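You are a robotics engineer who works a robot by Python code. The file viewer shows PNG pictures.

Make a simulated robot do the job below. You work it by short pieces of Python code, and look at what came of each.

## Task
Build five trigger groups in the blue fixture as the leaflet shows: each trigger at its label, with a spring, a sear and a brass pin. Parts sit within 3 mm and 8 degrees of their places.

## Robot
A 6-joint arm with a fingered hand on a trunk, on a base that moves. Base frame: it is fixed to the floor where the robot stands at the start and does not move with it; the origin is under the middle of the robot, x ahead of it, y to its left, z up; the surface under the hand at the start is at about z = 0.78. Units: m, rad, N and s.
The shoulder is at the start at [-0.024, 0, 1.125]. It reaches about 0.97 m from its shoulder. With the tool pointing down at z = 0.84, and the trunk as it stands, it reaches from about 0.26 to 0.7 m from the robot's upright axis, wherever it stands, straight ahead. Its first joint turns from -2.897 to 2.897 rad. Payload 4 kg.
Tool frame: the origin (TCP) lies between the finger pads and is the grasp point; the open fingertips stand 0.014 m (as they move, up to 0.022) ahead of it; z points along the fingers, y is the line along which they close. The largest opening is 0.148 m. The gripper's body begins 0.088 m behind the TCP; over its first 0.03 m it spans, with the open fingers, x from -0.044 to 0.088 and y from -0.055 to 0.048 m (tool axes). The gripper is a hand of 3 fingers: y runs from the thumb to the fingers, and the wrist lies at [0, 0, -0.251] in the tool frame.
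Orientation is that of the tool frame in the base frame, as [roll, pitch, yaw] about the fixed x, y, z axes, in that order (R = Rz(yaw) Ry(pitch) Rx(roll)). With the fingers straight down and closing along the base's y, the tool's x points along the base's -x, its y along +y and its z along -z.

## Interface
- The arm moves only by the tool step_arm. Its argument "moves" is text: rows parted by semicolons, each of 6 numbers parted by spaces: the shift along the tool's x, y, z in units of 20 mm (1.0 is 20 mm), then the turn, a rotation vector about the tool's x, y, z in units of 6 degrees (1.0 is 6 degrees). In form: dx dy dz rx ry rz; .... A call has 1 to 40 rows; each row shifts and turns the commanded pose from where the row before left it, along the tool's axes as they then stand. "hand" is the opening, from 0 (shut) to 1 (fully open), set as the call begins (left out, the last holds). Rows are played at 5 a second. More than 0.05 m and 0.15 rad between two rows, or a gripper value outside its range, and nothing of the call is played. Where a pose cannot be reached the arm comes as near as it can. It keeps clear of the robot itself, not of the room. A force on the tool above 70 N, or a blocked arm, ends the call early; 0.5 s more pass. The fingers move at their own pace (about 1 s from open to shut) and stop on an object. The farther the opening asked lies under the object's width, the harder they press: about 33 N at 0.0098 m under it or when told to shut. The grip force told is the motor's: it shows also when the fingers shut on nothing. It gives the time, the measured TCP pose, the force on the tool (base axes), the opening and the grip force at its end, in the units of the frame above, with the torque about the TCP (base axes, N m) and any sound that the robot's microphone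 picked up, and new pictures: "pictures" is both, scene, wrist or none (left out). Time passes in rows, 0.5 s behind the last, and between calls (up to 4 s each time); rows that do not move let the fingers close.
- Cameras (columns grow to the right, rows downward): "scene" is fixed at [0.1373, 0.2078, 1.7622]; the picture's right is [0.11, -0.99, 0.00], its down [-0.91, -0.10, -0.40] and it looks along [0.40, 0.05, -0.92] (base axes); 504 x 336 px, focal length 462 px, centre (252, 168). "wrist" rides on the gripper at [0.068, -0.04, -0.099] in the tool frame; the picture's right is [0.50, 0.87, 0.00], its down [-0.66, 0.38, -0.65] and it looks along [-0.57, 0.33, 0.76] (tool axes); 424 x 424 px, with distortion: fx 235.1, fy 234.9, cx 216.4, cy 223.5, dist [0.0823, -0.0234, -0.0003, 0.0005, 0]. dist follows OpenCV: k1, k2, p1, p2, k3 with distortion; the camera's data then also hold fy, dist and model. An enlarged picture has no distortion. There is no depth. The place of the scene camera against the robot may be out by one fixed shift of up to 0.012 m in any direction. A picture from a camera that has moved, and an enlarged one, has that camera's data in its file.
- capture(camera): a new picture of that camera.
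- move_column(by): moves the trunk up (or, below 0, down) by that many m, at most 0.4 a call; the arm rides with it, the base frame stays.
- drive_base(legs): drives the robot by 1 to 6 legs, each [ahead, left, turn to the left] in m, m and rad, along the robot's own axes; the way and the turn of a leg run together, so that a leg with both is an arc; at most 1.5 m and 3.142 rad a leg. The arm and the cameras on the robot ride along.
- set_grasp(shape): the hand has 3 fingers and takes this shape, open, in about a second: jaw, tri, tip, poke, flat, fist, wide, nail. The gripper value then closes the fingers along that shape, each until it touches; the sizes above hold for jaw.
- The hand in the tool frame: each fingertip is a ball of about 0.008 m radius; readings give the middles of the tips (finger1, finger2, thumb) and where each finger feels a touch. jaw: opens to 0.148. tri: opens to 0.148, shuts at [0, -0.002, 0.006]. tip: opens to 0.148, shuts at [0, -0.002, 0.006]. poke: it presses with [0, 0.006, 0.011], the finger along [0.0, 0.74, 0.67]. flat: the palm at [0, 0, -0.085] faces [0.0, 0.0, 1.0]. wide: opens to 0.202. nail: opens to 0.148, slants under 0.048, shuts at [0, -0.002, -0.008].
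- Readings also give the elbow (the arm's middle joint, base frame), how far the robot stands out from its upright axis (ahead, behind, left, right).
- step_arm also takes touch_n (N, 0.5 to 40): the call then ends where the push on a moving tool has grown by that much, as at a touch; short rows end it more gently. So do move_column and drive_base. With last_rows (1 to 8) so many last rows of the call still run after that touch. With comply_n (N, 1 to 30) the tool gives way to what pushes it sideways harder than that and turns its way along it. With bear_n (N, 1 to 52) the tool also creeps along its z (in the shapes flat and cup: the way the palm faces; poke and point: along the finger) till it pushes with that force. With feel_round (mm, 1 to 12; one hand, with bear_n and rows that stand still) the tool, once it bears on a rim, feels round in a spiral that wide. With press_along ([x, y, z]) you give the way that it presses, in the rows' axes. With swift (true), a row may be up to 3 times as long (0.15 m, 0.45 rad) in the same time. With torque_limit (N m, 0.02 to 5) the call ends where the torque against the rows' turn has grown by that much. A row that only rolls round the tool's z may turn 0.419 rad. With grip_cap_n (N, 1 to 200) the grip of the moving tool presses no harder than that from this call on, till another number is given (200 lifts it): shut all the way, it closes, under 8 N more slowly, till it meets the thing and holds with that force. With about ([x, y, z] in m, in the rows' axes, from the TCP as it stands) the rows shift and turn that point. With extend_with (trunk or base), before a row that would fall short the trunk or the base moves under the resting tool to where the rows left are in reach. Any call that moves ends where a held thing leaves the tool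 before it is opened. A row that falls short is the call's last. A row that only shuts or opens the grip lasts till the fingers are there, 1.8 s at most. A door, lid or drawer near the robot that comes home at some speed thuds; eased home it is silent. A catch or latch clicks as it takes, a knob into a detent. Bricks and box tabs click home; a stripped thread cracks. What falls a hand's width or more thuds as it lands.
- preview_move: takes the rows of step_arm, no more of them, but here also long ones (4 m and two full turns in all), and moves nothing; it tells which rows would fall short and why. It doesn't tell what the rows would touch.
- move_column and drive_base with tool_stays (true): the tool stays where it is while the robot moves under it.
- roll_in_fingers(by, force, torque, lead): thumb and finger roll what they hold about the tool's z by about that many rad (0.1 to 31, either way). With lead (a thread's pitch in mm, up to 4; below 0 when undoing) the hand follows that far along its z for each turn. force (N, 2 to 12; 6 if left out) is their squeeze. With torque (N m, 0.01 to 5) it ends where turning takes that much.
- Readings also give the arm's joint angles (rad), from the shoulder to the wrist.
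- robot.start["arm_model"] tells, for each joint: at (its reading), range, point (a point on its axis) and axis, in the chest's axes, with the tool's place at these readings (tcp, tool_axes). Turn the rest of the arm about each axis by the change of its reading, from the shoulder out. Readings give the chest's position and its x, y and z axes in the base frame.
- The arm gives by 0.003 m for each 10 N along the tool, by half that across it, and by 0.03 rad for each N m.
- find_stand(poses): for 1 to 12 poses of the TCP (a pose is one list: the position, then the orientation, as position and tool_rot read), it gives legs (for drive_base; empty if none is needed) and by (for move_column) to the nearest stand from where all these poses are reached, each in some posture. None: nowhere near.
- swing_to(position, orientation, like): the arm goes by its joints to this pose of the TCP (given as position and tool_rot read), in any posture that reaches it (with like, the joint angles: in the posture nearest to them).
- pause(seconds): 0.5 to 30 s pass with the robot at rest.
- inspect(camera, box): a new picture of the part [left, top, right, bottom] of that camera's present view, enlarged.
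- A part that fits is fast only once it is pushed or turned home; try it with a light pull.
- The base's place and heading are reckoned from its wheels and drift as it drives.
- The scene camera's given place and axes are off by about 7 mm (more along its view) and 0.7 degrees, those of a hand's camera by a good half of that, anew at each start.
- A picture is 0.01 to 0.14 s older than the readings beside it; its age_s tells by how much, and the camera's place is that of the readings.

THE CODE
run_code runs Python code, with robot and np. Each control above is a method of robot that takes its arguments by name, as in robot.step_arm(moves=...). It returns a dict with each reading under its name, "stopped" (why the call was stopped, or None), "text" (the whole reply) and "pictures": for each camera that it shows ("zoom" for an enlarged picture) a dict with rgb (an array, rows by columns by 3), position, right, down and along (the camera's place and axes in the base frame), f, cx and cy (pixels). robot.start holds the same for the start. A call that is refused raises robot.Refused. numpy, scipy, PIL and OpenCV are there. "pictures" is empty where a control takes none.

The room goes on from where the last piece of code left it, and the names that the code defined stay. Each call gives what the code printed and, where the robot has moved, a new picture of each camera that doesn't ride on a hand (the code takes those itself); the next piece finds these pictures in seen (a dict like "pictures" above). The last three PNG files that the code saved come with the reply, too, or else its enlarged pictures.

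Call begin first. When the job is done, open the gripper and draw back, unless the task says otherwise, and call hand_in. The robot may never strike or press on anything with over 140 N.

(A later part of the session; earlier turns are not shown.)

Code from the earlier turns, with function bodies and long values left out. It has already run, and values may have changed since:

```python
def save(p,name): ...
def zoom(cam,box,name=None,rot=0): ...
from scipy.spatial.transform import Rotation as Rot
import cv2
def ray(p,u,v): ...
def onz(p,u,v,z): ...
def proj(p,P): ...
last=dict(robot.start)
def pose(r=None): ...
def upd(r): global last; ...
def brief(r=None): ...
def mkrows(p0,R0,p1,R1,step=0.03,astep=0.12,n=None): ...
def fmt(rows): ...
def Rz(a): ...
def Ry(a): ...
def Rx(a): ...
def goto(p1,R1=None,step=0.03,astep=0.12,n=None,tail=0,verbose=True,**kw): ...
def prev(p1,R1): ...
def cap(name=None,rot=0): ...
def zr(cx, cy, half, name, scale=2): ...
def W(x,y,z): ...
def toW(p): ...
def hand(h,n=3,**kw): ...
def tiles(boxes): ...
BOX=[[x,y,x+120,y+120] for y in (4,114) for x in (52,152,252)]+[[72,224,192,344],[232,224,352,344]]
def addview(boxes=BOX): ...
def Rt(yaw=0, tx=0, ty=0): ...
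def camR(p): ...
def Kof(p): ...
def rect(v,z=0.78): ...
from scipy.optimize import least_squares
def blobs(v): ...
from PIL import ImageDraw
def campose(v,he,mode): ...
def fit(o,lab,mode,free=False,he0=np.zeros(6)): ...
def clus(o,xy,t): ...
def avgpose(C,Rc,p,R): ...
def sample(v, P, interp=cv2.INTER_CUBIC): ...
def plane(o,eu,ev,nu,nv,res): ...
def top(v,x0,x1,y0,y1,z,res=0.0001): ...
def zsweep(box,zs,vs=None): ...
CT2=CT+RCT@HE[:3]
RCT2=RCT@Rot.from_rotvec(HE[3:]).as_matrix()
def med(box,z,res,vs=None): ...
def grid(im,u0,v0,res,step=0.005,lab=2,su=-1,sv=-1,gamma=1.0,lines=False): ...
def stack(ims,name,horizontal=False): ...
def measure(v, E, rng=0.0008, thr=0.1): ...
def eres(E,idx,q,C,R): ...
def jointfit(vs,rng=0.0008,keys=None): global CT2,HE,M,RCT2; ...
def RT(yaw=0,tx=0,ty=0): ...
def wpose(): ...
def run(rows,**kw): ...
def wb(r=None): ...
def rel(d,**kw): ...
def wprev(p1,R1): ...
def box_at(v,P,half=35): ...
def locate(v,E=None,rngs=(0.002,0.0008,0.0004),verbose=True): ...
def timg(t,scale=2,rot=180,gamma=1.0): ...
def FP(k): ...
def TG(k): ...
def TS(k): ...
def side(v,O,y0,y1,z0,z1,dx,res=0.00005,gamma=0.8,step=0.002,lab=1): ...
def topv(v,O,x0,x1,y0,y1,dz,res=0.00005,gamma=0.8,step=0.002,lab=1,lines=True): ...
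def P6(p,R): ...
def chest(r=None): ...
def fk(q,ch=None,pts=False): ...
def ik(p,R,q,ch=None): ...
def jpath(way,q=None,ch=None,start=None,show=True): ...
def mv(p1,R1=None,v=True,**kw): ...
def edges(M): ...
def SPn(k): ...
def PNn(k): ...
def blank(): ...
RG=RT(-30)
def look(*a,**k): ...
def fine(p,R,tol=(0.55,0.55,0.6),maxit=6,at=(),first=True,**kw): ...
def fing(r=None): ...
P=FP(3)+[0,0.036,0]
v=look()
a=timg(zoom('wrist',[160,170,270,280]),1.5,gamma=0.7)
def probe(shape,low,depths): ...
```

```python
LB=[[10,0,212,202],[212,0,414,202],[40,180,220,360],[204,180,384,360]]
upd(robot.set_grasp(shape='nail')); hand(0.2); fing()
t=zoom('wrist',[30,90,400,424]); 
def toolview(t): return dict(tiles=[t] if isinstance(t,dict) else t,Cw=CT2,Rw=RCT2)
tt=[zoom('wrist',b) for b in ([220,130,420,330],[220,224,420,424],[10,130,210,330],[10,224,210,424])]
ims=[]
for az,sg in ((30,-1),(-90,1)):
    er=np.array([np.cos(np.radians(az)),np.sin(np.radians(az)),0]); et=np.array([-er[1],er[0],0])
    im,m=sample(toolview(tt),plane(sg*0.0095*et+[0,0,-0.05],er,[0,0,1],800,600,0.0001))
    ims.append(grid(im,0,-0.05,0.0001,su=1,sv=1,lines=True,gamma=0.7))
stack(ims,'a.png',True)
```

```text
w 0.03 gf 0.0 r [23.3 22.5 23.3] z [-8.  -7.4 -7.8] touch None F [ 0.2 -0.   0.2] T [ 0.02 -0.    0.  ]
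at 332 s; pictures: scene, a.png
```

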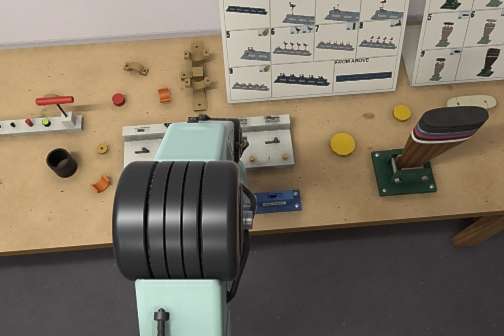

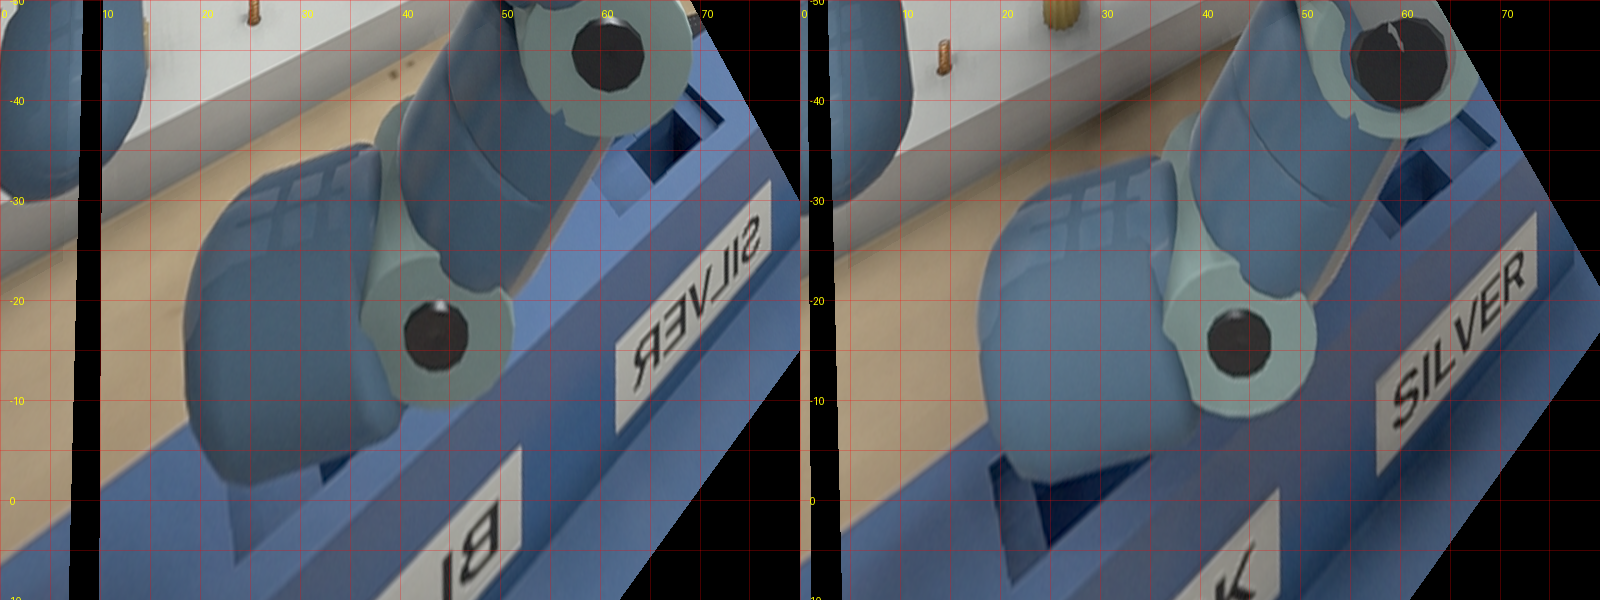

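```python
R0w=RT(0)
G=TG(1)+[0,-0.006,0.0008]
mv([0.56,0.25,0.89],R0w); mv(G+[0,0,0.05],R0w)
v=fine(G+[0,0,0.018],R0w)
mv(G,R0w,step=0.003,touch_n=2); v=fine(G,R0w,first=False,touch_n=2); fing()
def shot(box=(150,140,280,270),s=1.2,g=0.6): return timg(zoom('wrist',list(box)),s,gamma=g)
ims=[shot()]
for h in (0.14,0.10,0.07,0.0):
    hand(h,n=5,grip_cap_n=6); fing()
    if h in (0.10,0.0): ims.append(shot())
stack(ims,'a.png',True)
```

```text
t 333.8 pW [558.6 249.1 890.5] F [-0.39 -0.43  0.7 ] T [-0.01  0.01 -0.01] w 0.0293 gf 0.2 stop None {}
t 335.5 pW [708.  313.8 867.6] F [-0.35 -0.24  0.4 ] T [ 0.02  0.03 -0.02] w 0.0293 gf 0.2 stop None {}
  err [-1.28  0.82 -0.09] [2.4 3.1 0.1] 182 F [ 0.1 -0.2  0.1]
  err [-1.37 -0.15 -1.11] [2.5 3.5 0.3] 183 F [-0.2 -0.3  0.1]
  err [ 0.64 -0.33 -0.08] [2.5 2.8 0.2] 174 F [ 0.  -0.1  0.1]
  err [-0.34 -0.21 -0.06] [2.5 3.6 0.1] 180 F [ 0.1  0.2 -0.1]
t 340.9 pW [707.2 313.8 831. ] F [0.14 0.18 1.1 ] T [-0.02  0.01 -0.03] w 0.0296 gf 0.0 stop stopped in row 4: the force on the tool changed by as much as was asked; the commanded pose now lies on the row's line, as far along as the tool got {'touch': [None, None, [0.0058, -0.0516, -0.0159]]}
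  err [ 0.92 -0.54 11.51] [1.6 3.9 0.7] 163 F [0.4 0.7 0.4]
t 342.4 pW [707.3 312.3 829.8] F [2.04 1.02 0.7 ] T [-0.03  0.01  0.05] w 0.0293 gf 0.0 stop stopped in row 1: the force on the tool changed by as much as was asked; the commanded pose now lies on the row's line, as far along as the tool got {'touch': [None, None, [0.0069, -0.0489, -0.0133]]}
  err [ 1.02 -0.49 10.84] [1.3 4.2 1.7] 162 F [1.1 0.9 0.1]
t 343.8 pW [708.1 313.2 829.3] F [1.26 1.18 0.5 ] T [-0.04 -0.    0.09] w 0.0295 gf 0.1 stop stopped in row 1: the force on the tool changed by as much as was asked; the commanded pose now lies on the row's line, as far along as the tool got {'touch': [None, None, [0.007, -0.051, -0.0137]]}
  err [ 1.1  -0.12 10.28] [1.4 4.6 1.6] 160 F [1.5 1.3 0.4]
t 345.2 pW [708.1 313.  829.1] F [ 1.71 -0.14  0.4 ] T [-0.08  0.01  0.08] w 0.0295 gf 0.1 stop stopped in row 1: the force on the tool changed by as much as was asked; the commanded pose now lies on the row's line, as far along as the tool got {'touch': [None, None, [0.0071, -0.0516, -0.0143]]}
  err [ 1.11 -0.21 10.09] [1.  4.7 2.6] 158 F [1.9 1.1 0.3]
t 346.6 pW [708.2 312.9 829.1] F [2.3  1.78 0.1 ] T [-0.08  0.02  0.08] w 0.0295 gf 0.0 stop stopped in row 1: the force on the tool changed by as much as was asked; the commanded pose now lies on the row's line, as far along as the tool got {'touch': [None, None, [0.0068, -0.0502, -0.014]]}
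  err [ 0.97 -0.68 10.02] [1.1 4.9 2.2] 164 F [1.5 1.1 0.3]
t 348.0 pW [708.2 313.  829.8] F [0.9  0.94 0.7 ] T [-0.08 -0.    0.08] w 0.0294 gf 0.0 stop stopped in row 1: the force on the tool changed by as much as was asked; the commanded pose now lies on the row's line, as far along as the tool got {'touch': [None, None, [0.0061, -0.0499, -0.0131]]}
  err [ 0.95 -0.2  10.36] [0.9 4.6 1.8] 159 F [1.4 1.3 0.5]
  w 0.0294 gf 0.0 r [23.3 22.5 22.7] z [-8.  -7.4 -8.4] touch [None, None, [0.007, -0.0489, -0.0131]] F [1.4 1.3 0.5] T [-0.04  0.03  0.03] 
  w 0.0205 gf 0.1 r [19.  18.4 19. ] z [-8.9 -8.1 -8.3] touch None F [0.1 0.2 0. ] T [-0.03 -0.01  0.  ] 
  w 0.0147 gf 0.0 r [15.  15.1 15.6] z [-7.8 -8.1 -8.8] touch None F [-0.  -0.1  0.1] T [-0.05  0.04  0.  ] 
  w 0.0103 gf 0.2 r [13.7 13.  13.3] z [-9.9 -8.4 -8.3] touch None F [ 0.1 -0.1  0.1] T [0.01 0.01 0.01] 
  w 0.0 gf 6.4 r [8.3 7.  7.2] z [-7.7 -8.4 -8.2] touch None F [ 0.   0.1 -0.1] T [ 0.01 -0.01  0.03]
at 355 s; pictures: scene, a.png
```

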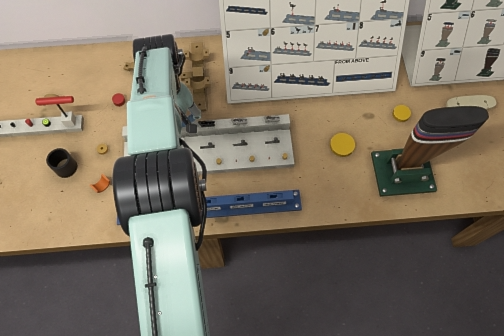

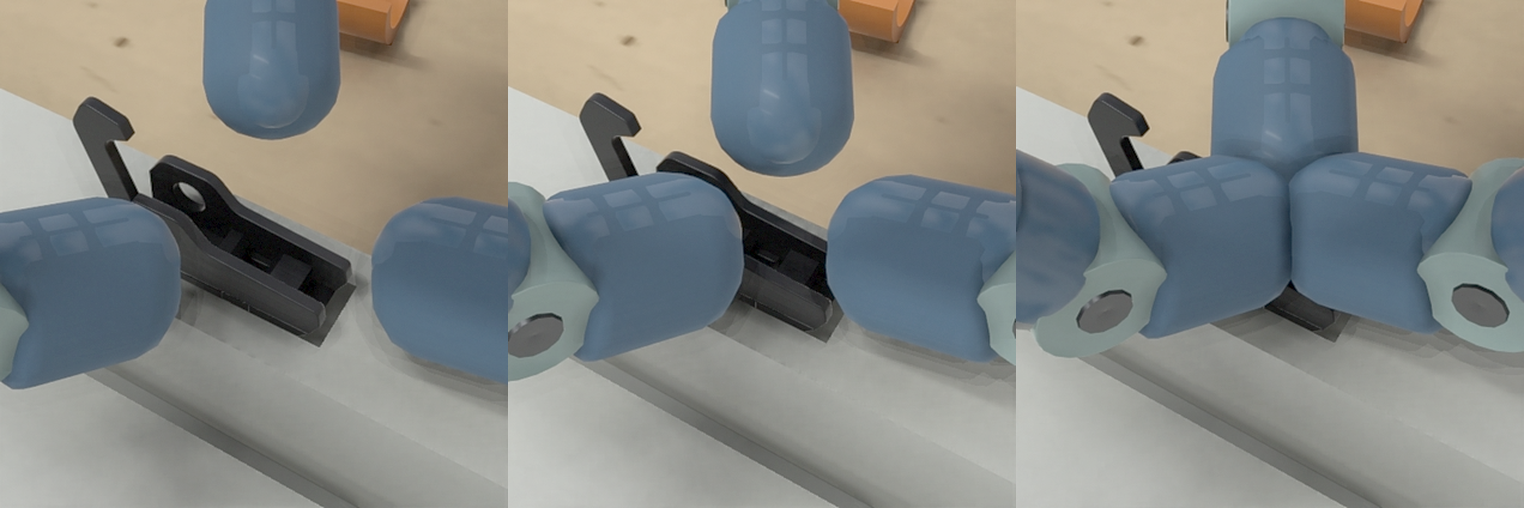

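```python
hand(0.12); rel([0,0,35],step=0.005)
PROF=np.array([(-6.3,-14),(-6.3,-4),(-3,-0.8),(0,0),(15,-5),(22,-8),(28.5,-13),(29,-21),(46,-42),(46,-100),(28,-100),(28,-45),(14,-28),(0,-19)],np.float32)
def clear(p,R,r,pts):
    q=(np.array(pts)-p)@R*1000; best=[]
    for az,ri in zip((30,150,-90),np.broadcast_to(r,3)):
        er=np.array([np.cos(np.radians(az)),np.sin(np.radians(az))]); a=q[:,:2]@er-ri; b=np.abs(q[:,:2]@[-er[1],er[0]])
        d=np.array([-cv2.pointPolygonTest(PROF,(float(x),float(z)),True) for x,z in zip(a,q[:,2])]); e=b-10
        best.append(np.where((d>0)&(e>0),np.hypot(d,e),np.maximum(d,e)).min())
    return np.round(best,1)
def hookpts(O): return [O+np.array([x,y,z])/1000 for x in (-5.2,-3) for y,z in [(16.4,7),(18,12),(19.7,17),(21.5,23),(20.5,26),(19,28),(16,27.6),(13.3,27),(12.5,25)]]
def horn(O): return [O+np.array([x,y,z])/1000 for x in (-2.8,2.8) for y,z in [(-2.4,16.4),(-6.3,19),(-9,17.5),(-11.6,15.5),(-12,8),(-16.5,3),(-6,7),(0,2.5),(5,1.6)]]
def pinpts(O): return [O+np.array([6*np.cos(a),6*np.sin(a),z])/1000 for a in np.arange(0,6.28,0.3) for z in (7,13)]
for yaw in (0,8,12,15,20,-15,-20):
    print(yaw,clear(TG(1)+[0,-0.006,0.0008],RT(yaw),23,hookpts(TG(2))),clear(FP(1)+[0,-0.006,0.0008],RT(yaw),23,hookpts(FP(2))))
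def fine(p,R,tol=(0.55,0.55,0.6),maxit=6,at=(),first=True,**kw):
    p=np.array(p,float); tol=np.array(tol)/1000
    if first:
        r=mv(p,R,v=False,step=0.02,**kw)
        if r['stopped']: raise RuntimeError('stopped')
    for it in range(maxit):
        v=look(at=at,verbose=False); e=p-v['pt']
        print('  err',np.round(-e*1000,2),np.round(Rot.from_matrix(v['Rt']@R.T).as_rotvec()*1000,1),v['q'][0],'F',np.round(toW(last['mean force']),1))
        if (np.abs(e)<=tol).all() or it==maxit-1: break
        if np.abs(e).max()>0.005: raise RuntimeError('far off')
        r=mv(v['pt']+np.where(np.abs(e)>tol,e*0.85,e*0.3),R,v=False,**kw)
        if r['stopped'] and last.get('touch'): raise RuntimeError('stopped')
    return v
hand(0.2); v=look(at=[TG(2)+[0,0,0.01]],half=40); timg(v['tiles'][-1],1.2,gamma=0.6).save('a.png')
```

```text
t 358.4 pW [707.6 312.7 864.5] F [-0.71 -0.98  0.  ] T [-0.02  0.01  0.  ] w 0.017 gf 0.0 stop None {}
0 [50.8 53.7 -4.7] [47.1 50.2 -7. ]
8 [48.2 56.1 -0.3] [44.5 52.5 -0.8]
12 [46.9 57.2  3. ] [43.2 53.6  2.2]
15 [45.9 58.1  5.4] [42.2 54.4  4.4]
20 [44.2 59.4  9.4] [40.5 55.7  8. ]
-15 [55.5 48.9 -2.5] [51.7 45.5 -3.5]
-20 [56.9 47.3  1.7] [53.1 43.8  0.3]
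look: TCP [706.85 312.62 864.64] vs est [-0.7  -0.29  0.34] [ 1.7 -1.2 -1.6] corr [-0.6 -0.2  0.7  1.2  0.  -0.6] edges (233, 0.9957081545064378)
at 360 s; pictures: scene, a.png
```

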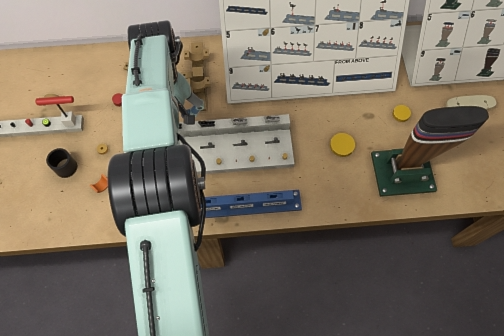

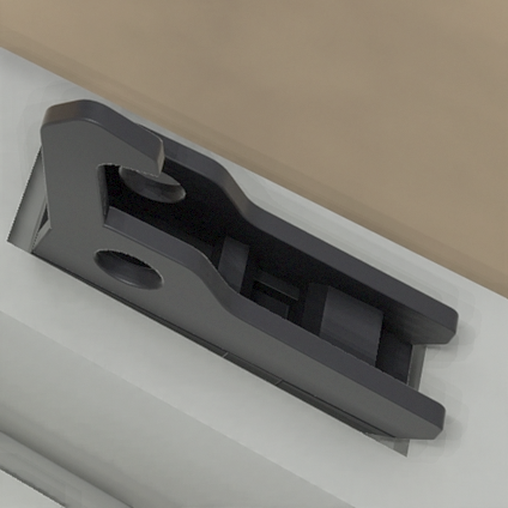

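```python
RG=RT(-150)
G=TG(1)+[-0.0075,0.0015,0.0006]
print(clear(G,RG,26,hookpts(TG(2))+horn(TS(1))+horn(TS(0))+horn(TS(2))+hookpts(TG(1))))
jpath([(G+[0,0,0.05],RG)])
mv(G+[0,0,0.05],RG); hand(0.24)
v=fine(G+[0,0,0.016],RG)
r=mv(G,RG,step=0.003,touch_n=2); assert not r['stopped']
v=fine(G,RG,first=False,touch_n=2); fing()
ims=[shot()]
for h in (0.14,0.08,0.05,0.0):
    hand(h,n=5,grip_cap_n=6); fing()
    if h in (0.08,0.0): ims.append(shot())
stack(ims,'a.png',True)
```

```text
[16.  18.6  5.7]
[-0.12  0.99  0.95 -0.02  1.07  1.16] margin 0.85 min|q5| 1.07 err 0.0001
t 364.8 pW [699.4 320.9 868.7] F [-0.1   0.53 -0.7 ] T [-0.02  0.    0.  ] w 0.0277 gf 0.0 stop None {}
  err [ 1.18 -0.41 -0.78] [ 0.2 -0.9  0.7] 387 F [ 0.4 -0.1 -0.2]
  err [ 0.17 -0.29  0.25] [ 0.2 -0.9  0.8] 401 F [-0.1  0.5 -0.2]
t 369.8 pW [698.9 321.5 820.3] F [ 0.69 -0.14 -0.7 ] T [ 0.03 -0.02  0.  ] w 0.0335 gf 0.0 stop None {}
  err [-0.72 -0.26  1.71] [ 0.5 -0.9  0.5] 298 F [-0.2 -0.1  0.1]
  err [ 0.32  0.66 -0.32] [ 0.4 -0.7  0.6] 276 F [-0.4  0.1  0. ]
  err [ 0.18 -0.35  0.25] [ 0.3 -1.   0.7] 278 F [ 0.2 -0.   0.1]
  w 0.0335 gf 0.0 r [25.8 25.8 25.6] z [-8.1 -7.9 -7.7] touch None F [ 0.2 -0.   0.1] T [ 0.01 -0.   -0.03] 
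  w 0.0206 gf 0.2 r [18.5 18.4 18.1] z [-7.7 -7.7 -8.5] touch [[0.0105, 0.0063, -0.0076], None, None] F [0.6 0.1 0. ] T [ 0.01 -0.02 -0.01] 
  w 0.0151 gf 6.2 r [15.8 11.6 12.9] z [ -8.1 -11.4 -10.2] touch [[0.0093, 0.0055, -0.0079], [-0.0029, 0.0074, -0.0037], [0.0063, -0.0107, -0.0101]] F [ 2.3  0.2 -0.1] T [0.01 0.04 0.  ] 
  w 0.0146 gf 5.9 r [15.8 11.6 12.9] z [ -8.1 -11.4 -10.2] touch [[0.0086, 0.0048, -0.0087], [-0.0035, 0.0069, -0.0044], [0.0055, -0.01, -0.0093]] F [3.  0.1 0.2] T [0.02 0.05 0.02] 
  w 0.0146 gf 6.0 r [15.8 12.4 12.9] z [ -8.1 -10.8 -10.2] touch [[0.0075, 0.0058, -0.0086], [-0.0029, 0.0066, -0.0046], [0.0059, -0.01, -0.0105]] F [ 3.   0.1 -0.1] T [0.02 0.04 0.01]
at 379 s; pictures: scene, a.png
```

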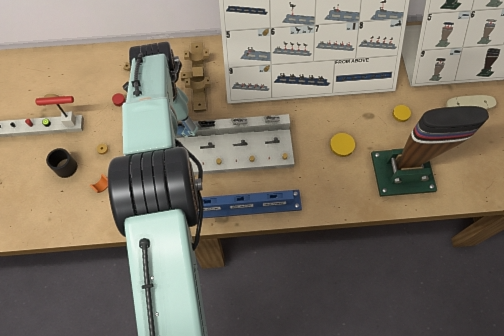

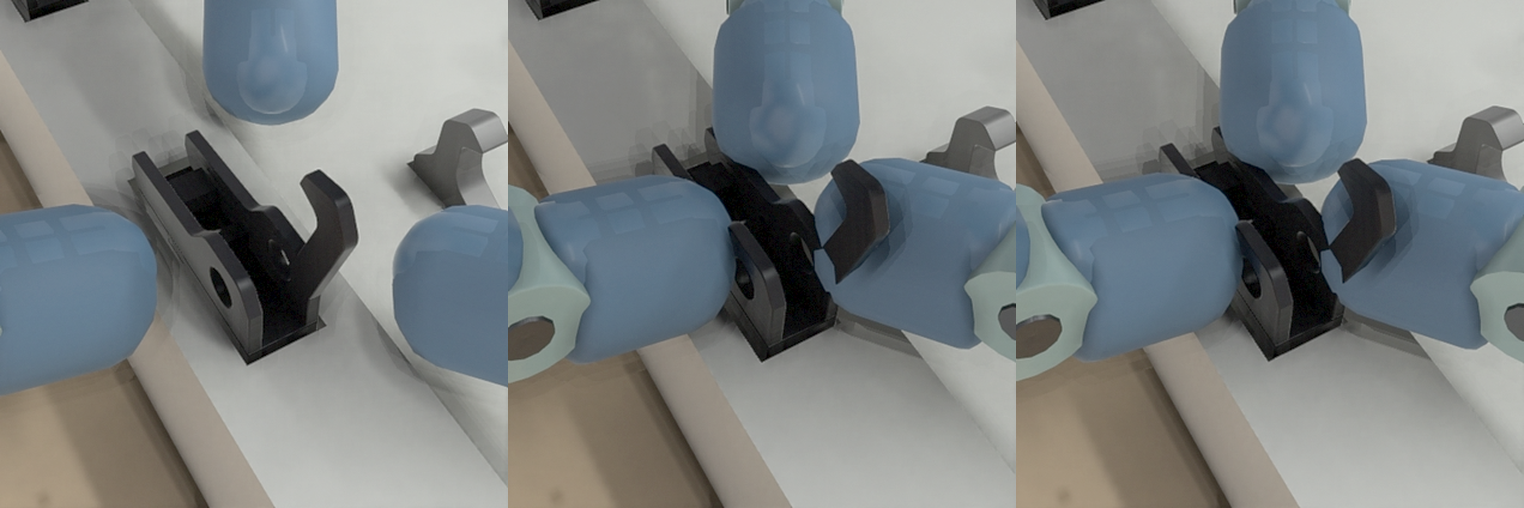

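```python
G0=v['pt'].copy()
rel([0,0,6],step=0.001); fing(); ims=[shot()]
upd(robot.pause(seconds=5)); fing(); ims.append(shot())
upd(robot.pause(seconds=10)); fing(); ims.append(shot())
stack(ims,'a.png',True)
```

```text
t 380.4 pW [700.8 320.5 825.3] F [2.45 0.02 1.2 ] T [-0.02 -0.01  0.02] w 0.0135 gf 4.4 stop None {'touch': [[0.0085, 0.0053, -0.0023], [-0.0039, 0.005, -0.0026], [0.0057, -0.0097, -0.0075]]}
  w 0.0135 gf 4.4 r [15.8 11.7 12.9] z [ -8.1  -9.5 -10.2] touch [[0.0085, 0.0053, -0.0023], [-0.0039, 0.005, -0.0026], [0.0057, -0.0097, -0.0075]] F [2.5 0.  1.2] T [-0.02 -0.01  0.02] 
  w 0.0115 gf 6.3 r [15.8  8.8 12.6] z [ -8.1 -11.1 -10.3] touch [[0.0093, 0.0045, -0.0009], None, [0.0046, -0.0077, -0.0046]] F [3.1 0.3 0.1] T [ 0.01 -0.03  0.03] 
  w 0.0115 gf 5.8 r [15.8  8.8 12.6] z [ -8.1 -11.1 -10.3] touch [[0.0096, 0.0049, -0.001], None, [0.0047, -0.0077, -0.0053]] F [3.2 0.4 0.2] T [ 0.03 -0.02  0.03]
at 395 s; pictures: scene, a.png
```

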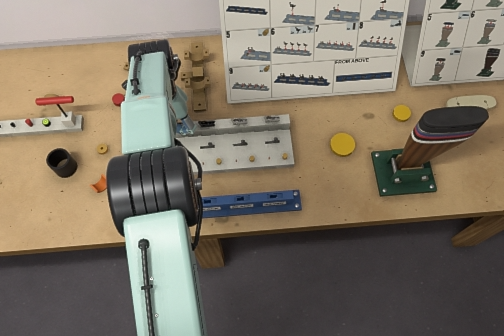

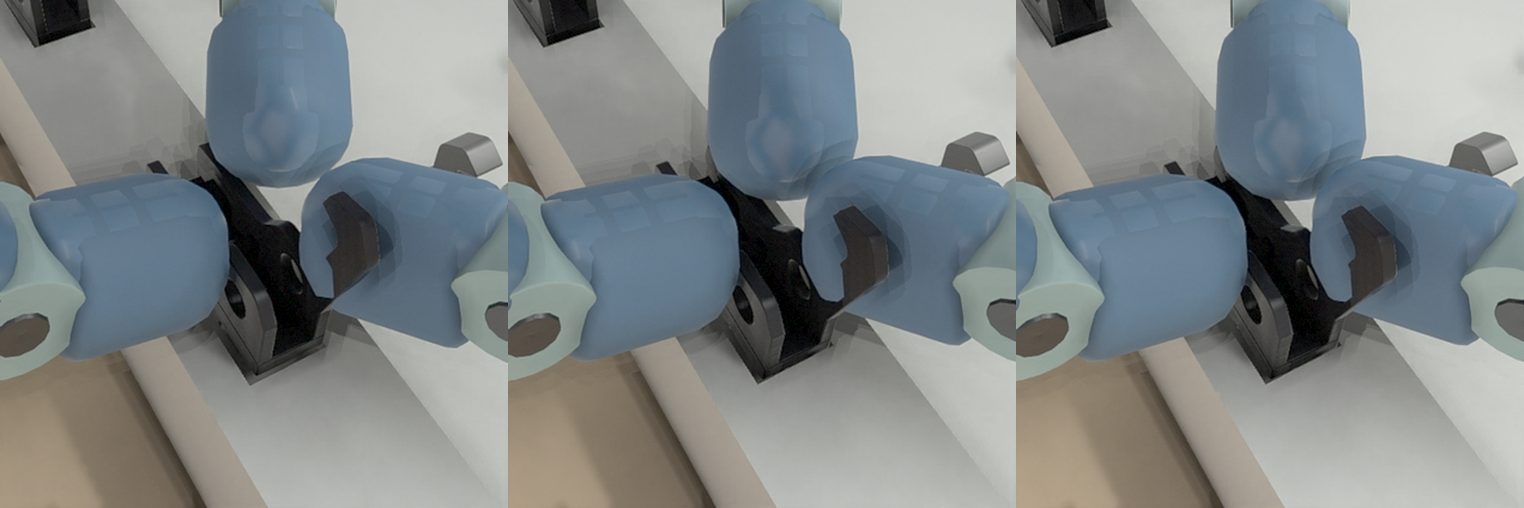

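```python
hand(0.24,n=4); fing()
G=TG(1)+[-0.004,0.0015,0.0004]
v=fine(G,RG,touch_n=3); fing()
ims=[shot()]
hand(0.14,n=4); fing()
hand(0.0,n=8,grip_cap_n=8); fing(); print(last['fingertips']); ims.append(shot())
v=look(); 
rel([0,0,5],step=0.001); fing(); ims.append(shot())
stack(ims,'a.png',True)
```

```text
w 0.0337 gf 0.3 r [26.5 24.9 25.2] z [-8.4 -8.5 -7.8] touch None F [0.8 0.  0.1] T [-0.   -0.02  0.01] 
  err [-1.5   1.53  0.38] [ 0.5 -1.   0.5] 282 F [ 0.3  0.2 -0.1]
  err [-0.68 -0.54  0.43] [ 0.5 -1.   0.6] 260 F [0.3 0.1 0.4]
  err [ 0.27 -0.62  0.4 ] [ 0.4 -0.7  0.6] 255 F [0.3 0.  0. ]
  err [ 0.29 -0.62  0.44] [ 0.5 -0.8  0.5] 255 F [ 0.3 -0.2  0. ]
  err [1.34 0.27 0.4 ] [ 0.4 -0.9  0.7] 260 F [-0.1 -0.  -0. ]
  err [-0.35  0.35 -0.56] [ 0.3 -1.   0.7] 256 F [0.2 0.4 0.3]
  w 0.0337 gf 0.1 r [26.5 24.9 25.2] z [-8.4 -8.5 -7.8] touch None F [0.2 0.4 0.3] T [ 0.    0.01 -0.04] 
  w 0.0208 gf 3.0 r [16.  16.4 16.3] z [ -9.7 -10.2  -9.6] touch [[0.0081, 0.0035, -0.0082], None, [0.006, -0.013, -0.0088]] F [ 0.3 -0.3  0.1] T [ 0.01 -0.01 -0.02] 
  w 0.015 gf 8.2 r [15.3 13.7 13.4] z [-9.5 -9.4 -8.8] touch [[0.0092, 0.0044, -0.0058], [-0.0051, 0.0075, -0.0036], [0.0055, -0.0106, -0.0038]] F [-0.4 -0.3  1.4] T [ 0.01 -0.   -0.03] 
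[[0.013, 0.0081, -0.0095], [-0.0129, 0.0045, -0.0094], [-0.0003, -0.0134, -0.0088]]
look: TCP [702.01 320.79 818.55] vs est [-0.23 -0.17  0.58] [ 0.5 -1.1  0.3] corr [ 0.3  0.3  0.3  0.1  0.1 -0.1] edges (234, 0.9487179487179487)
t 408.7 pW [701.6 319.2 821.8] F [ 0.39  0.94 -0.1 ] T [-0.    0.03 -0.02] w 0.0147 gf 7.1 stop None {'touch': [[0.0087, 0.0037, -0.0064], [-0.0047, 0.0072, -0.0027], [0.0056, -0.0101, -0.0051]]}
  w 0.0147 gf 7.1 r [15.3 12.1 13.4] z [-9.5 -9.6 -8.8] touch [[0.0087, 0.0037, -0.0064], [-0.0047, 0.0072, -0.0027], [0.0056, -0.0101, -0.0051]] F [ 0.4  0.9 -0.1] T [-0.    0.03 -0.02]
at 409 s; pictures: scene, a.png
```

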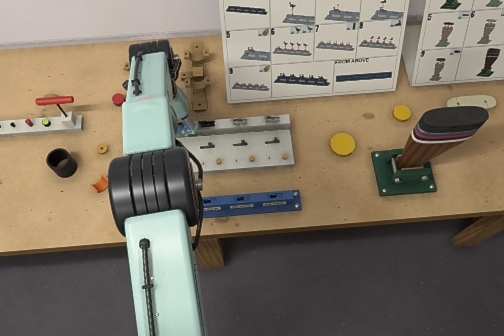

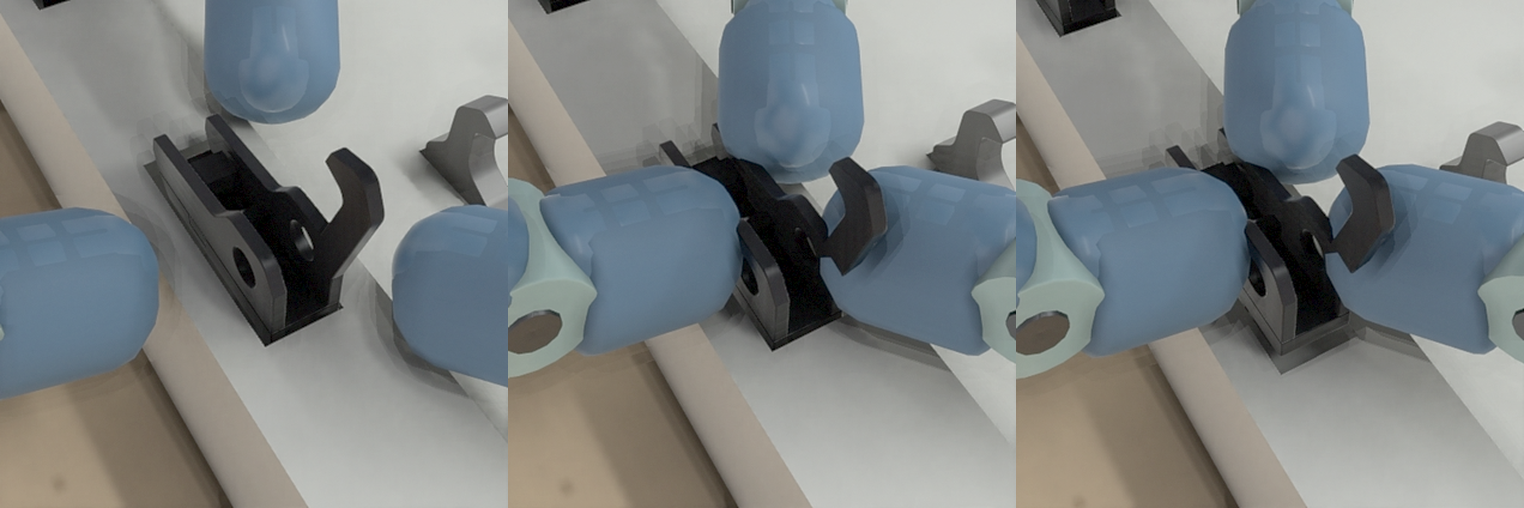

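```python
GP0=v['pt'].copy()
ims=[shot()]
upd(robot.pause(seconds=10)); fing(); ims.append(shot())
rel([0,0,8],step=0.002); upd(robot.pause(seconds=10)); fing(); ims.append(shot())
stack(ims,'a.png',True)
```

```text
w 0.0147 gf 8.5 r [15.3 12.5 13.4] z [-9.5 -9.9 -8.8] touch [[0.0082, 0.005, -0.0052], [-0.0046, 0.0075, -0.0026], [0.0056, -0.0099, -0.0057]] F [-0.1 -0.  -0.2] T [-0.02 -0.02  0.02] 
t 420.2 pW [702.8 320.8 831.4] F [1.24 0.57 0.1 ] T [0.01 0.02 0.04] w 0.0146 gf 7.8 stop None {'touch': [[0.0081, 0.0066, -0.0054], [-0.0042, 0.0064, -0.0035], [0.0056, -0.0099, -0.0048]]}
  w 0.0147 gf 8.1 r [15.  12.5 13.4] z [-9.  -9.9 -8.8] touch [[0.0089, 0.0054, -0.0051], [-0.0048, 0.0063, -0.0025], [0.0053, -0.0083, -0.0041]] F [-0.2  0.  -0.3] T [-0.02 -0.01  0.01]
at 430 s; pictures: scene, a.png
```

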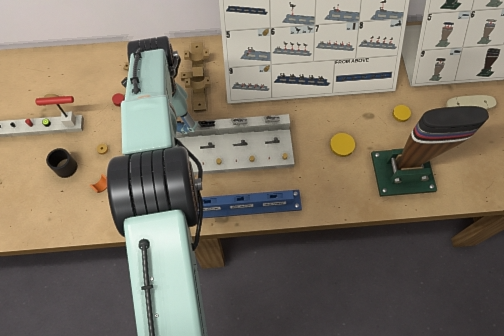

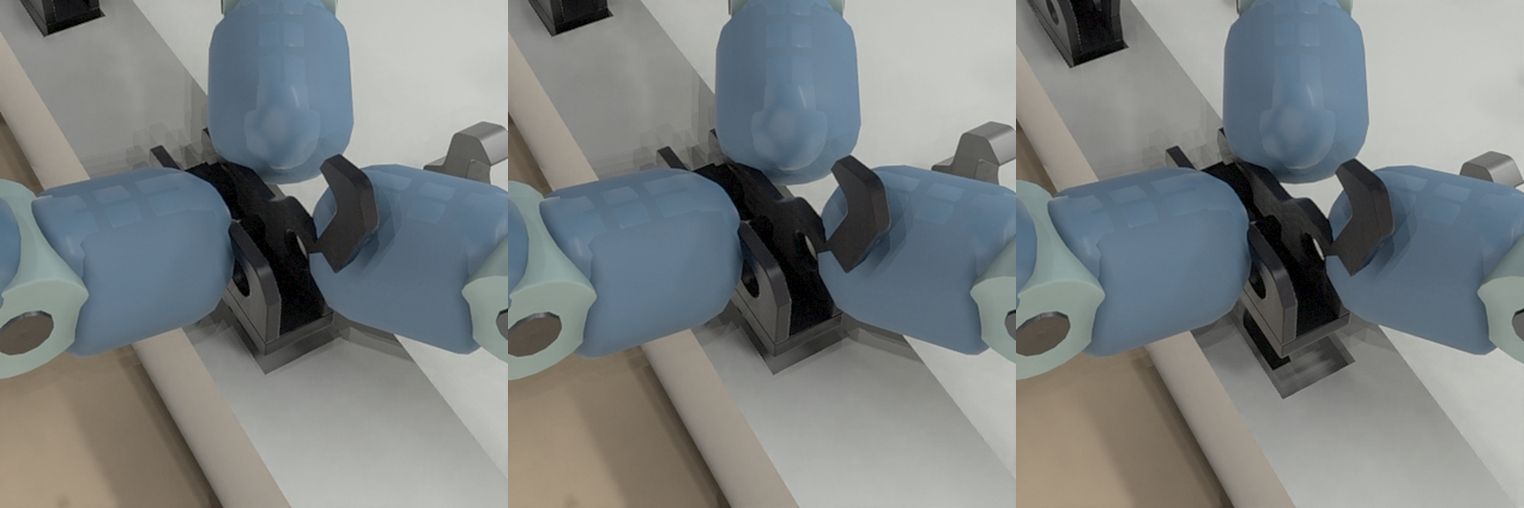

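```python
NEAR=np.array([(16.3,-2.9),(16.3,7),(21.4,23),(21.2,24.5),(19.6,27.5),(18.4,28.1),(13.4,27),(12.3,24.8),(12.6,24.3),(15.8,22.7),(16.1,22),(13.0,12.3),(5.6,12.3),(4.5,11.8),(1.4,8.4),(0.4,8.0),(-15.7,6.6),(-16.3,6.0),(-16.9,3.5),(-14.6,-0.6),(-12.6,-2.9),(16.3,-2.9)])
FAR=np.vstack([[(16.3,-2.9),(16.3,4),(14,11),(12.4,12.3)],NEAR[12:]])
def ext(prof,x): return np.c_[np.full(len(prof),x),prof]/1000
def circ(y,z,r,n=24): a=np.linspace(0,2*np.pi,n+1); return np.c_[y+r*np.cos(a),z+r*np.sin(a)]
TRIG=[ext(NEAR,-5.2),ext(NEAR[1:-3],-3.1),ext(FAR,5.2),ext(FAR[1:-3],3.1),ext(circ(9.3,6.4,2.7),-5.2),ext(circ(9.3,6.4,2.7),5.2),np.array([(-5.2,16.3,-2.9),(5.2,16.3,-2.9)])/1000]
def rectL(x,y,z): return np.array([(-x,-y,z),(x,-y,z),(x,y,z),(-x,y,z),(-x,-y,z)])/1000
def pj(v,t,P):
    q=(np.array(P)-v['Cw'])@v['Rw']; return np.stack([t['f']*q[...,0]/q[...,2]+t['cx'],t['f']*q[...,1]/q[...,2]+t['cy']],-1)
def over(v,t,items,s=2,g=0.6):
    I=timg(t,s,gamma=g); dr=ImageDraw.Draw(I,'RGBA')
    for lines,p,R,col in items:
        for L in lines:
            u=(424-pj(v,t,L@R.T+p))*s; dr.line([tuple(x) for x in u],fill=col,width=1)
    return I
I3=np.eye(3); RED=(255,40,40,200);GRN=(0,255,0,200);YEL=(255,255,0,200)
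def held(v,loc): return v['pt']+v['Rt']@loc[0],v['Rt']@loc[1]
def tohand(v,p,R): return v['Rt'].T@(p-v['pt']),v['Rt'].T@R
LOC=tohand(v,TG(1),I3)
r=rel([0,0,40],step=0.003,touch_n=3); fing()
D=GP0-TG(1)
mv(FP(0)+D+[0,0,0.052],RG,step=0.01); fing()
v=fine(FP(0)+D+[0,0,0.036],RG,first=True,at=[FP(0)+[0,0,0.04]])
t=zoom('wrist',[160,140,270,250])
over(v,t,[(TRIG,*held(v,LOC),RED),([rectL(5.6,17.2,0)],FP(0),I3,GRN)]).save('a.png')
```

```text
t 433.5 pW [703.3 321.6 870.9] F [-0.45  0.29 -0.4 ] T [ 0.05 -0.04  0.  ] w 0.0151 gf 7.9 stop None {'touch': [[0.0088, 0.0038, -0.0049], [-0.0054, 0.0077, -0.0028], [0.0053, -0.0093, -0.004]]}
  w 0.0151 gf 7.9 r [15.  12.9 13.4] z [ -9.  -10.2  -8.8] touch [[0.0088, 0.0038, -0.0049], [-0.0054, 0.0077, -0.0028], [0.0053, -0.0093, -0.004]] F [-0.5  0.3 -0.4] T [ 0.05 -0.04  0.  ] 
t 438.0 pW [512.3 396.  875.8] F [-0.39 -0.43  0.5 ] T [ 0.   -0.04 -0.02] w 0.0155 gf 7.9 stop None {'touch': [[0.0091, 0.0037, -0.0043], [-0.0047, 0.0071, -0.0029], [0.0046, -0.0089, -0.0038]]}
  w 0.0155 gf 7.9 r [15.  12.9 13.4] z [ -9.  -10.2  -8.8] touch [[0.0091, 0.0037, -0.0043], [-0.0047, 0.0071, -0.0029], [0.0046, -0.0089, -0.0038]] F [-0.4 -0.4  0.5] T [ 0.   -0.04 -0.02] 
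  err [ 0.59 -0.42 -1.16] [ 0.6 -0.3  0.6] 314 F [-0.5  0.   0.1]
  err [-0.38  0.67 -0.26] [ 0.3 -0.8  0.7] 321 F [ 0.5 -0.  -0.1]
  err [-0.42 -0.32 -0.31] [ 0.3 -0.6  0.6] 326 F [ 0.  -0.3 -0.2]
at 441 s; pictures: scene, a.png
```

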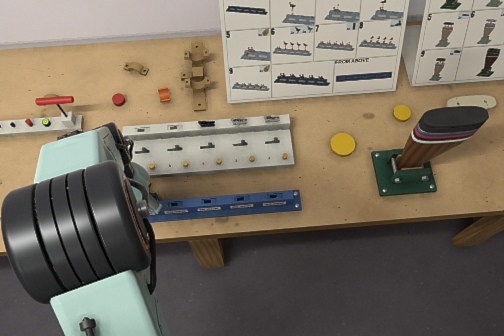

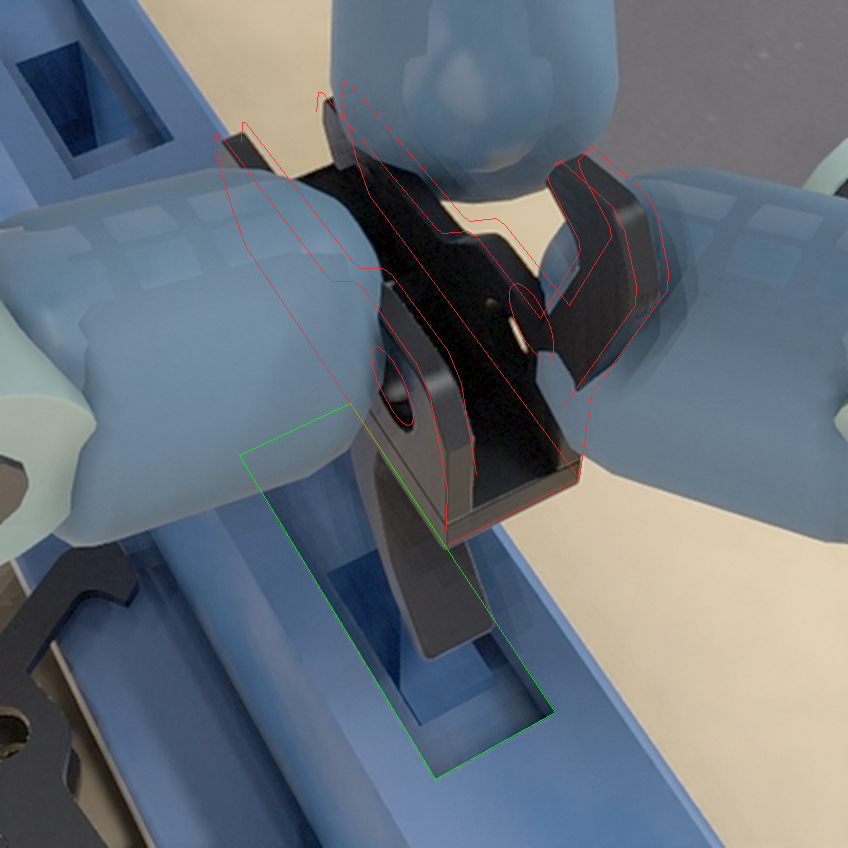

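```python
def ptfit(v,t,pairs,p0,R0,s=2,sp=0.001,sr=0.05):
    X=np.array([a for a,b in pairs])/1000; U=424-np.array([b for a,b in pairs])/s
    def f(x): return np.r_[((pj(v,t,X@(Rot.from_rotvec(x[3:]).as_matrix()@R0).T+p0+x[:3])-U)/1.0).ravel(),x[:3]/sp,x[3:]/sr]
    so=least_squares(f,np.zeros(6),x_scale=1e-3); x=so.x
    print('shift',np.round(x[:3]*1000,2),'turn deg',np.round(np.degrees(x[3:]),1),'res',np.round(np.abs(so.fun[:-6]).max(),1))
    return p0+x[:3],Rot.from_rotvec(x[3:]).as_matrix()@R0
BL=np.array([(-4.3,-2.9),(-2.6,-7),(-2.3,-16),(-0.5,-21),(3.3,-27),(8.5,-29.8),(9.2,-29.2),(3.6,-22),(1.8,-15),(2.2,-11),(4,-6),(6.9,-2.9)])
TRIG+= [ext(BL,3),ext(BL,-3)]
p,R=ptfit(v,t,[((5.2,16.3,-2.9),(446,546)),((-5.2,16.3,-2.9),(580,482)),((5.2,-16,6.4),(222,142)),((3.1,-16,6.4),(243,133)),((-3.1,12.9,26.3),(548,178)),((-5.2,13.4,27),(583,154)),((3,9.0,-29.6),(428,659)),((-3,9.0,-29.6),(494,627))],*held(v,LOC))
over(v,t,[(TRIG,p,R,RED),([rectL(5.6,17.2,0)],FP(0),I3,GRN)],s=2).save('a.png')
print((p-FP(0))*1000, (p+R@np.array([0,.009,-.0296])-FP(0))*1000)
```

```text
shift [ 0.05  0.54 -0.7 ] turn deg [ 1.5  0.6 -0.7] res 5.3
[-0.3736  0.2252 34.9928] [-0.6072 10.0048  5.642 ]
at 441 s; pictures: a.png
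```

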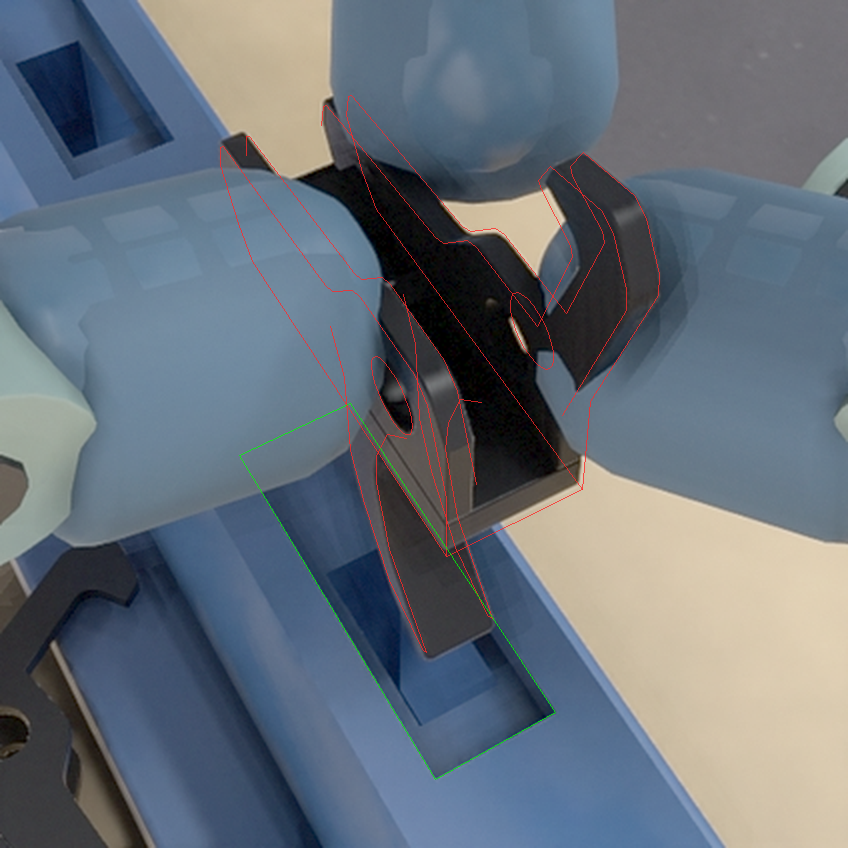

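```python
LOC=tohand(v,p,R)
def aimpart(pp,loc,Rt_): return np.array(pp)-Rt_@loc[0]
T0=aimpart(FP(0),LOC,v['Rt'])
v=fine(T0+[0.0002,0,0.029],RG,tol=(0.45,0.7,1.0),touch_n=2)
r=mv(T0+[0,0,0.006],RG,step=0.002,touch_n=2); fing()
v=fine(T0+[0,0,0.006],RG,first=False,tol=(0.45,0.55,1.0),touch_n=2) if not r['stopped'] else look()
t=zoom('wrist',[160,140,270,250])
over(v,t,[(TRIG,*held(v,LOC),RED),([rectL(5.6,17.2,0)],FP(0),I3,GRN)]).save('a.png')
```

```text
err [ 0.1  -0.78 -0.65] [ 0.2 -0.9  0.9] 374 F [ 0.2  0.7 -0.4]
  err [0.15 0.21 0.19] [-0.6 -1.8  1.1] 385 F [-0.1 -0.4 -0.5]
t 444.4 pW [511.6 393.7 851.8] F [-1.1  -0.39  0.4 ] T [-0.01  0.    0.  ] w 0.0159 gf 7.8 stop stopped in row 4: the force on the tool changed by as much as was asked; the commanded pose now lies on the row's line, as far along as the tool got {'touch': [[0.0087, 0.0052, -0.005], [-0.005, 0.0068, -0.0035], [0.0049, -0.0091, -0.005]]}
  w 0.0159 gf 7.8 r [15.8 12.9 14.2] z [-10.  -10.2 -10. ] touch [[0.0087, 0.0052, -0.005], [-0.005, 0.0068, -0.0035], [0.0049, -0.0091, -0.005]] F [-1.1 -0.4  0.4] T [-0.01  0.    0.  ] stopped in row 4: the force on the tool changed by as much as was asked; the commanded pose now lies on the row's line, as far along as the tool got
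look: TCP [512.37 393.99 852.19] vs est [0.74 0.2  0.39] [0.6 1.3 0.2] corr [0.5 0.1 0.4 0.1 1.6 0.4] edges (381, 0.937007874015748)
at 445 s; pictures: scene, a.png
```

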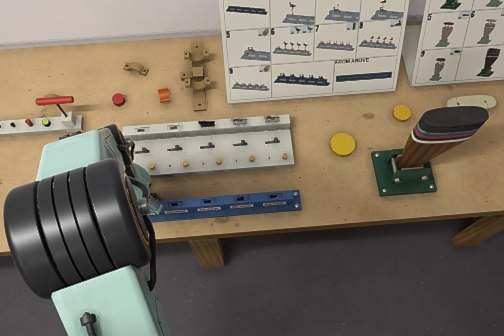

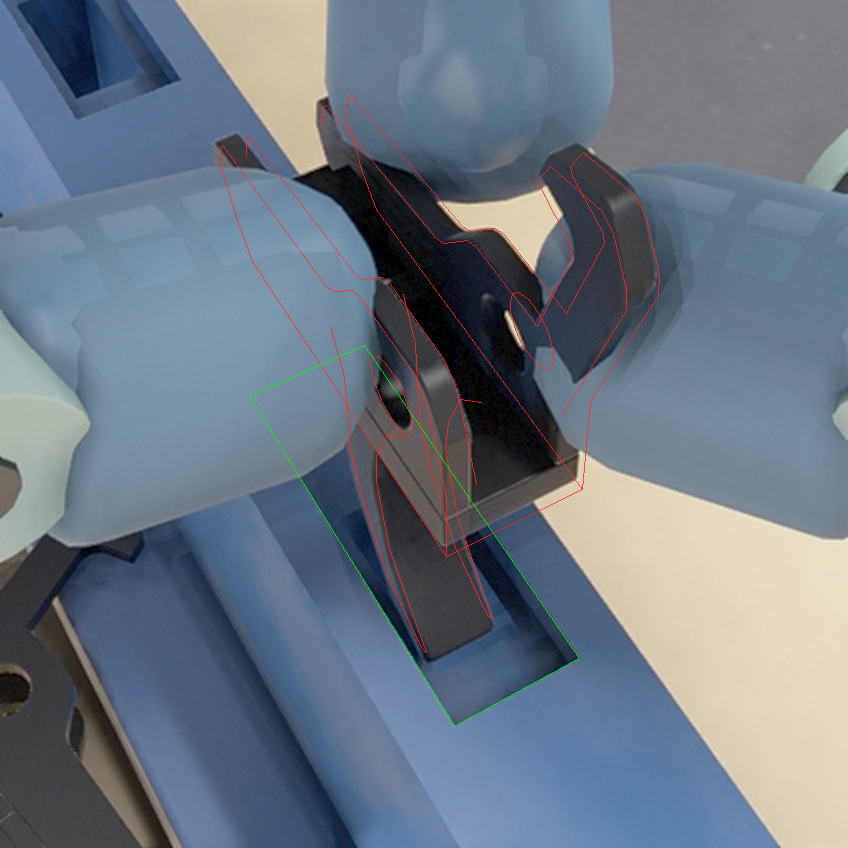

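```python
print((v['pt']-T0)*1000)
T0=T0+[-0.0004,0,0]
v=fine(T0+[0,0,0.029],RG,tol=(0.4,0.7,1.0))
r=mv(T0+[0,0,0.006],RG,step=0.002,touch_n=2); fing()
v=fine(T0+[0,0,0.006],RG,first=False,tol=(0.45,0.55,1.0),touch_n=2) if not r['stopped'] else look()
t=zoom('wrist',[160,140,270,250])
over(v,t,[(TRIG,*held(v,LOC),RED),([rectL(5.6,17.2,0)],FP(0),I3,GRN)],s=1.5).save('a.png')
```

```text
[ 1.112   0.0942 26.9323]
  err [0.44 0.09 0.11] [-0.5 -1.8  1.1] 385 F [-0.2 -0.2 -0.4]
  err [0.46 0.09 0.07] [-0.5 -1.7  1.1] 378 F [ 0.2  0.2 -0.3]
  err [-0.49  0.24  0.24] [ 0.7 -0.5  0.7] 304 F [-0.   0.1 -0.6]
  err [-0.49  0.23  0.23] [ 0.9 -0.1  0.6] 312 F [-0.2 -0.3 -0.1]
  err [ 0.42  0.1  -0.16] [-0.7 -1.8  1.2] 383 F [ 0.2  0.1 -0.5]
  err [ 0.43  0.1  -0.13] [-0.7 -1.8  1.1] 379 F [-0.2 -0.2 -0.5]
t 451.2 pW [511.1 394.8 852.2] F [-0.18 -0.88 -0.5 ] T [-0.02  0.01  0.01] w 0.0151 gf 8.3 stop stopped in row 3: the force on the tool changed by as much as was asked; the commanded pose now lies on the row's line, as far along as the tool got {'touch': [[0.0101, 0.0041, -0.0055], [-0.004, 0.005, -0.004], [0.0058, -0.009, -0.0029]]}
  w 0.0151 gf 8.3 r [15.  12.  14.1] z [ -9.1 -10.8 -10.4] touch [[0.0101, 0.0041, -0.0055], [-0.004, 0.005, -0.004], [0.0058, -0.009, -0.0029]] F [-0.2 -0.9 -0.5] T [-0.02  0.01  0.01] stopped in row 3: the force on the tool changed by as much as was asked; the commanded pose now lies on the row's line, as far along as the tool got
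look: TCP [510.75 394.37 852.35] vs est [-0.04 -0.3  -0.55] [-0.2 -0.   0.7] corr [-0.4  0.3  0.  -0.1  0.2  0.5] edges (363, 0.7878787878787878)
at 452 s; pictures: scene, a.png
```

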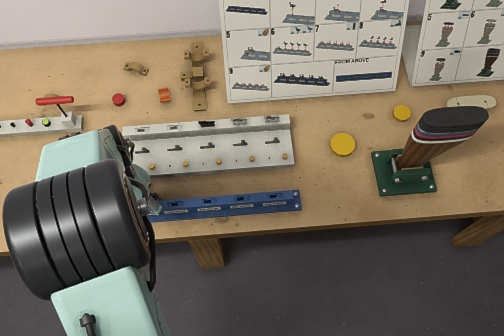

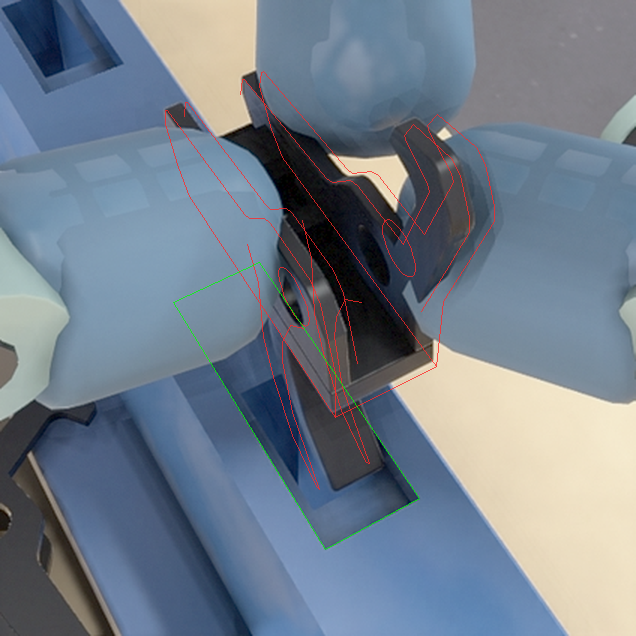

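```python
rel([0,0,3.5]); v=look(); fing()
t=zoom('wrist',[160,140,270,250])
over(v,t,[],s=2).save('a.png')
```

```text
t 452.2 pW [510.  394.6 856. ] F [ 1.37 -0.79 -0.9 ] T [0.   0.01 0.01] w 0.015 gf 8.0 stop None {'touch': [[0.0096, 0.0039, -0.0052], [-0.0015, 0.0051, -0.0044], [0.0052, -0.0083, -0.0036]]}
look: TCP [510.79 394.39 855.38] vs est [ 0.04  0.02 -0.47] [ 0.3  0.5 -0.2] corr [ 0.4  0.1  0.  -0.2  0.4  0.3] edges (333, 0.7957957957957958)
  w 0.0147 gf 8.4 r [15.  12.5 14.1] z [ -9.1 -10.1 -10.4] touch [[0.0091, 0.0042, -0.0042], [-0.0036, 0.0059, -0.0038], [0.004, -0.0099, -0.0041]] F [ 0.3  0.1 -0.1] T [-0.01  0.02 -0.01]
at 453 s; pictures: scene, a.png
```

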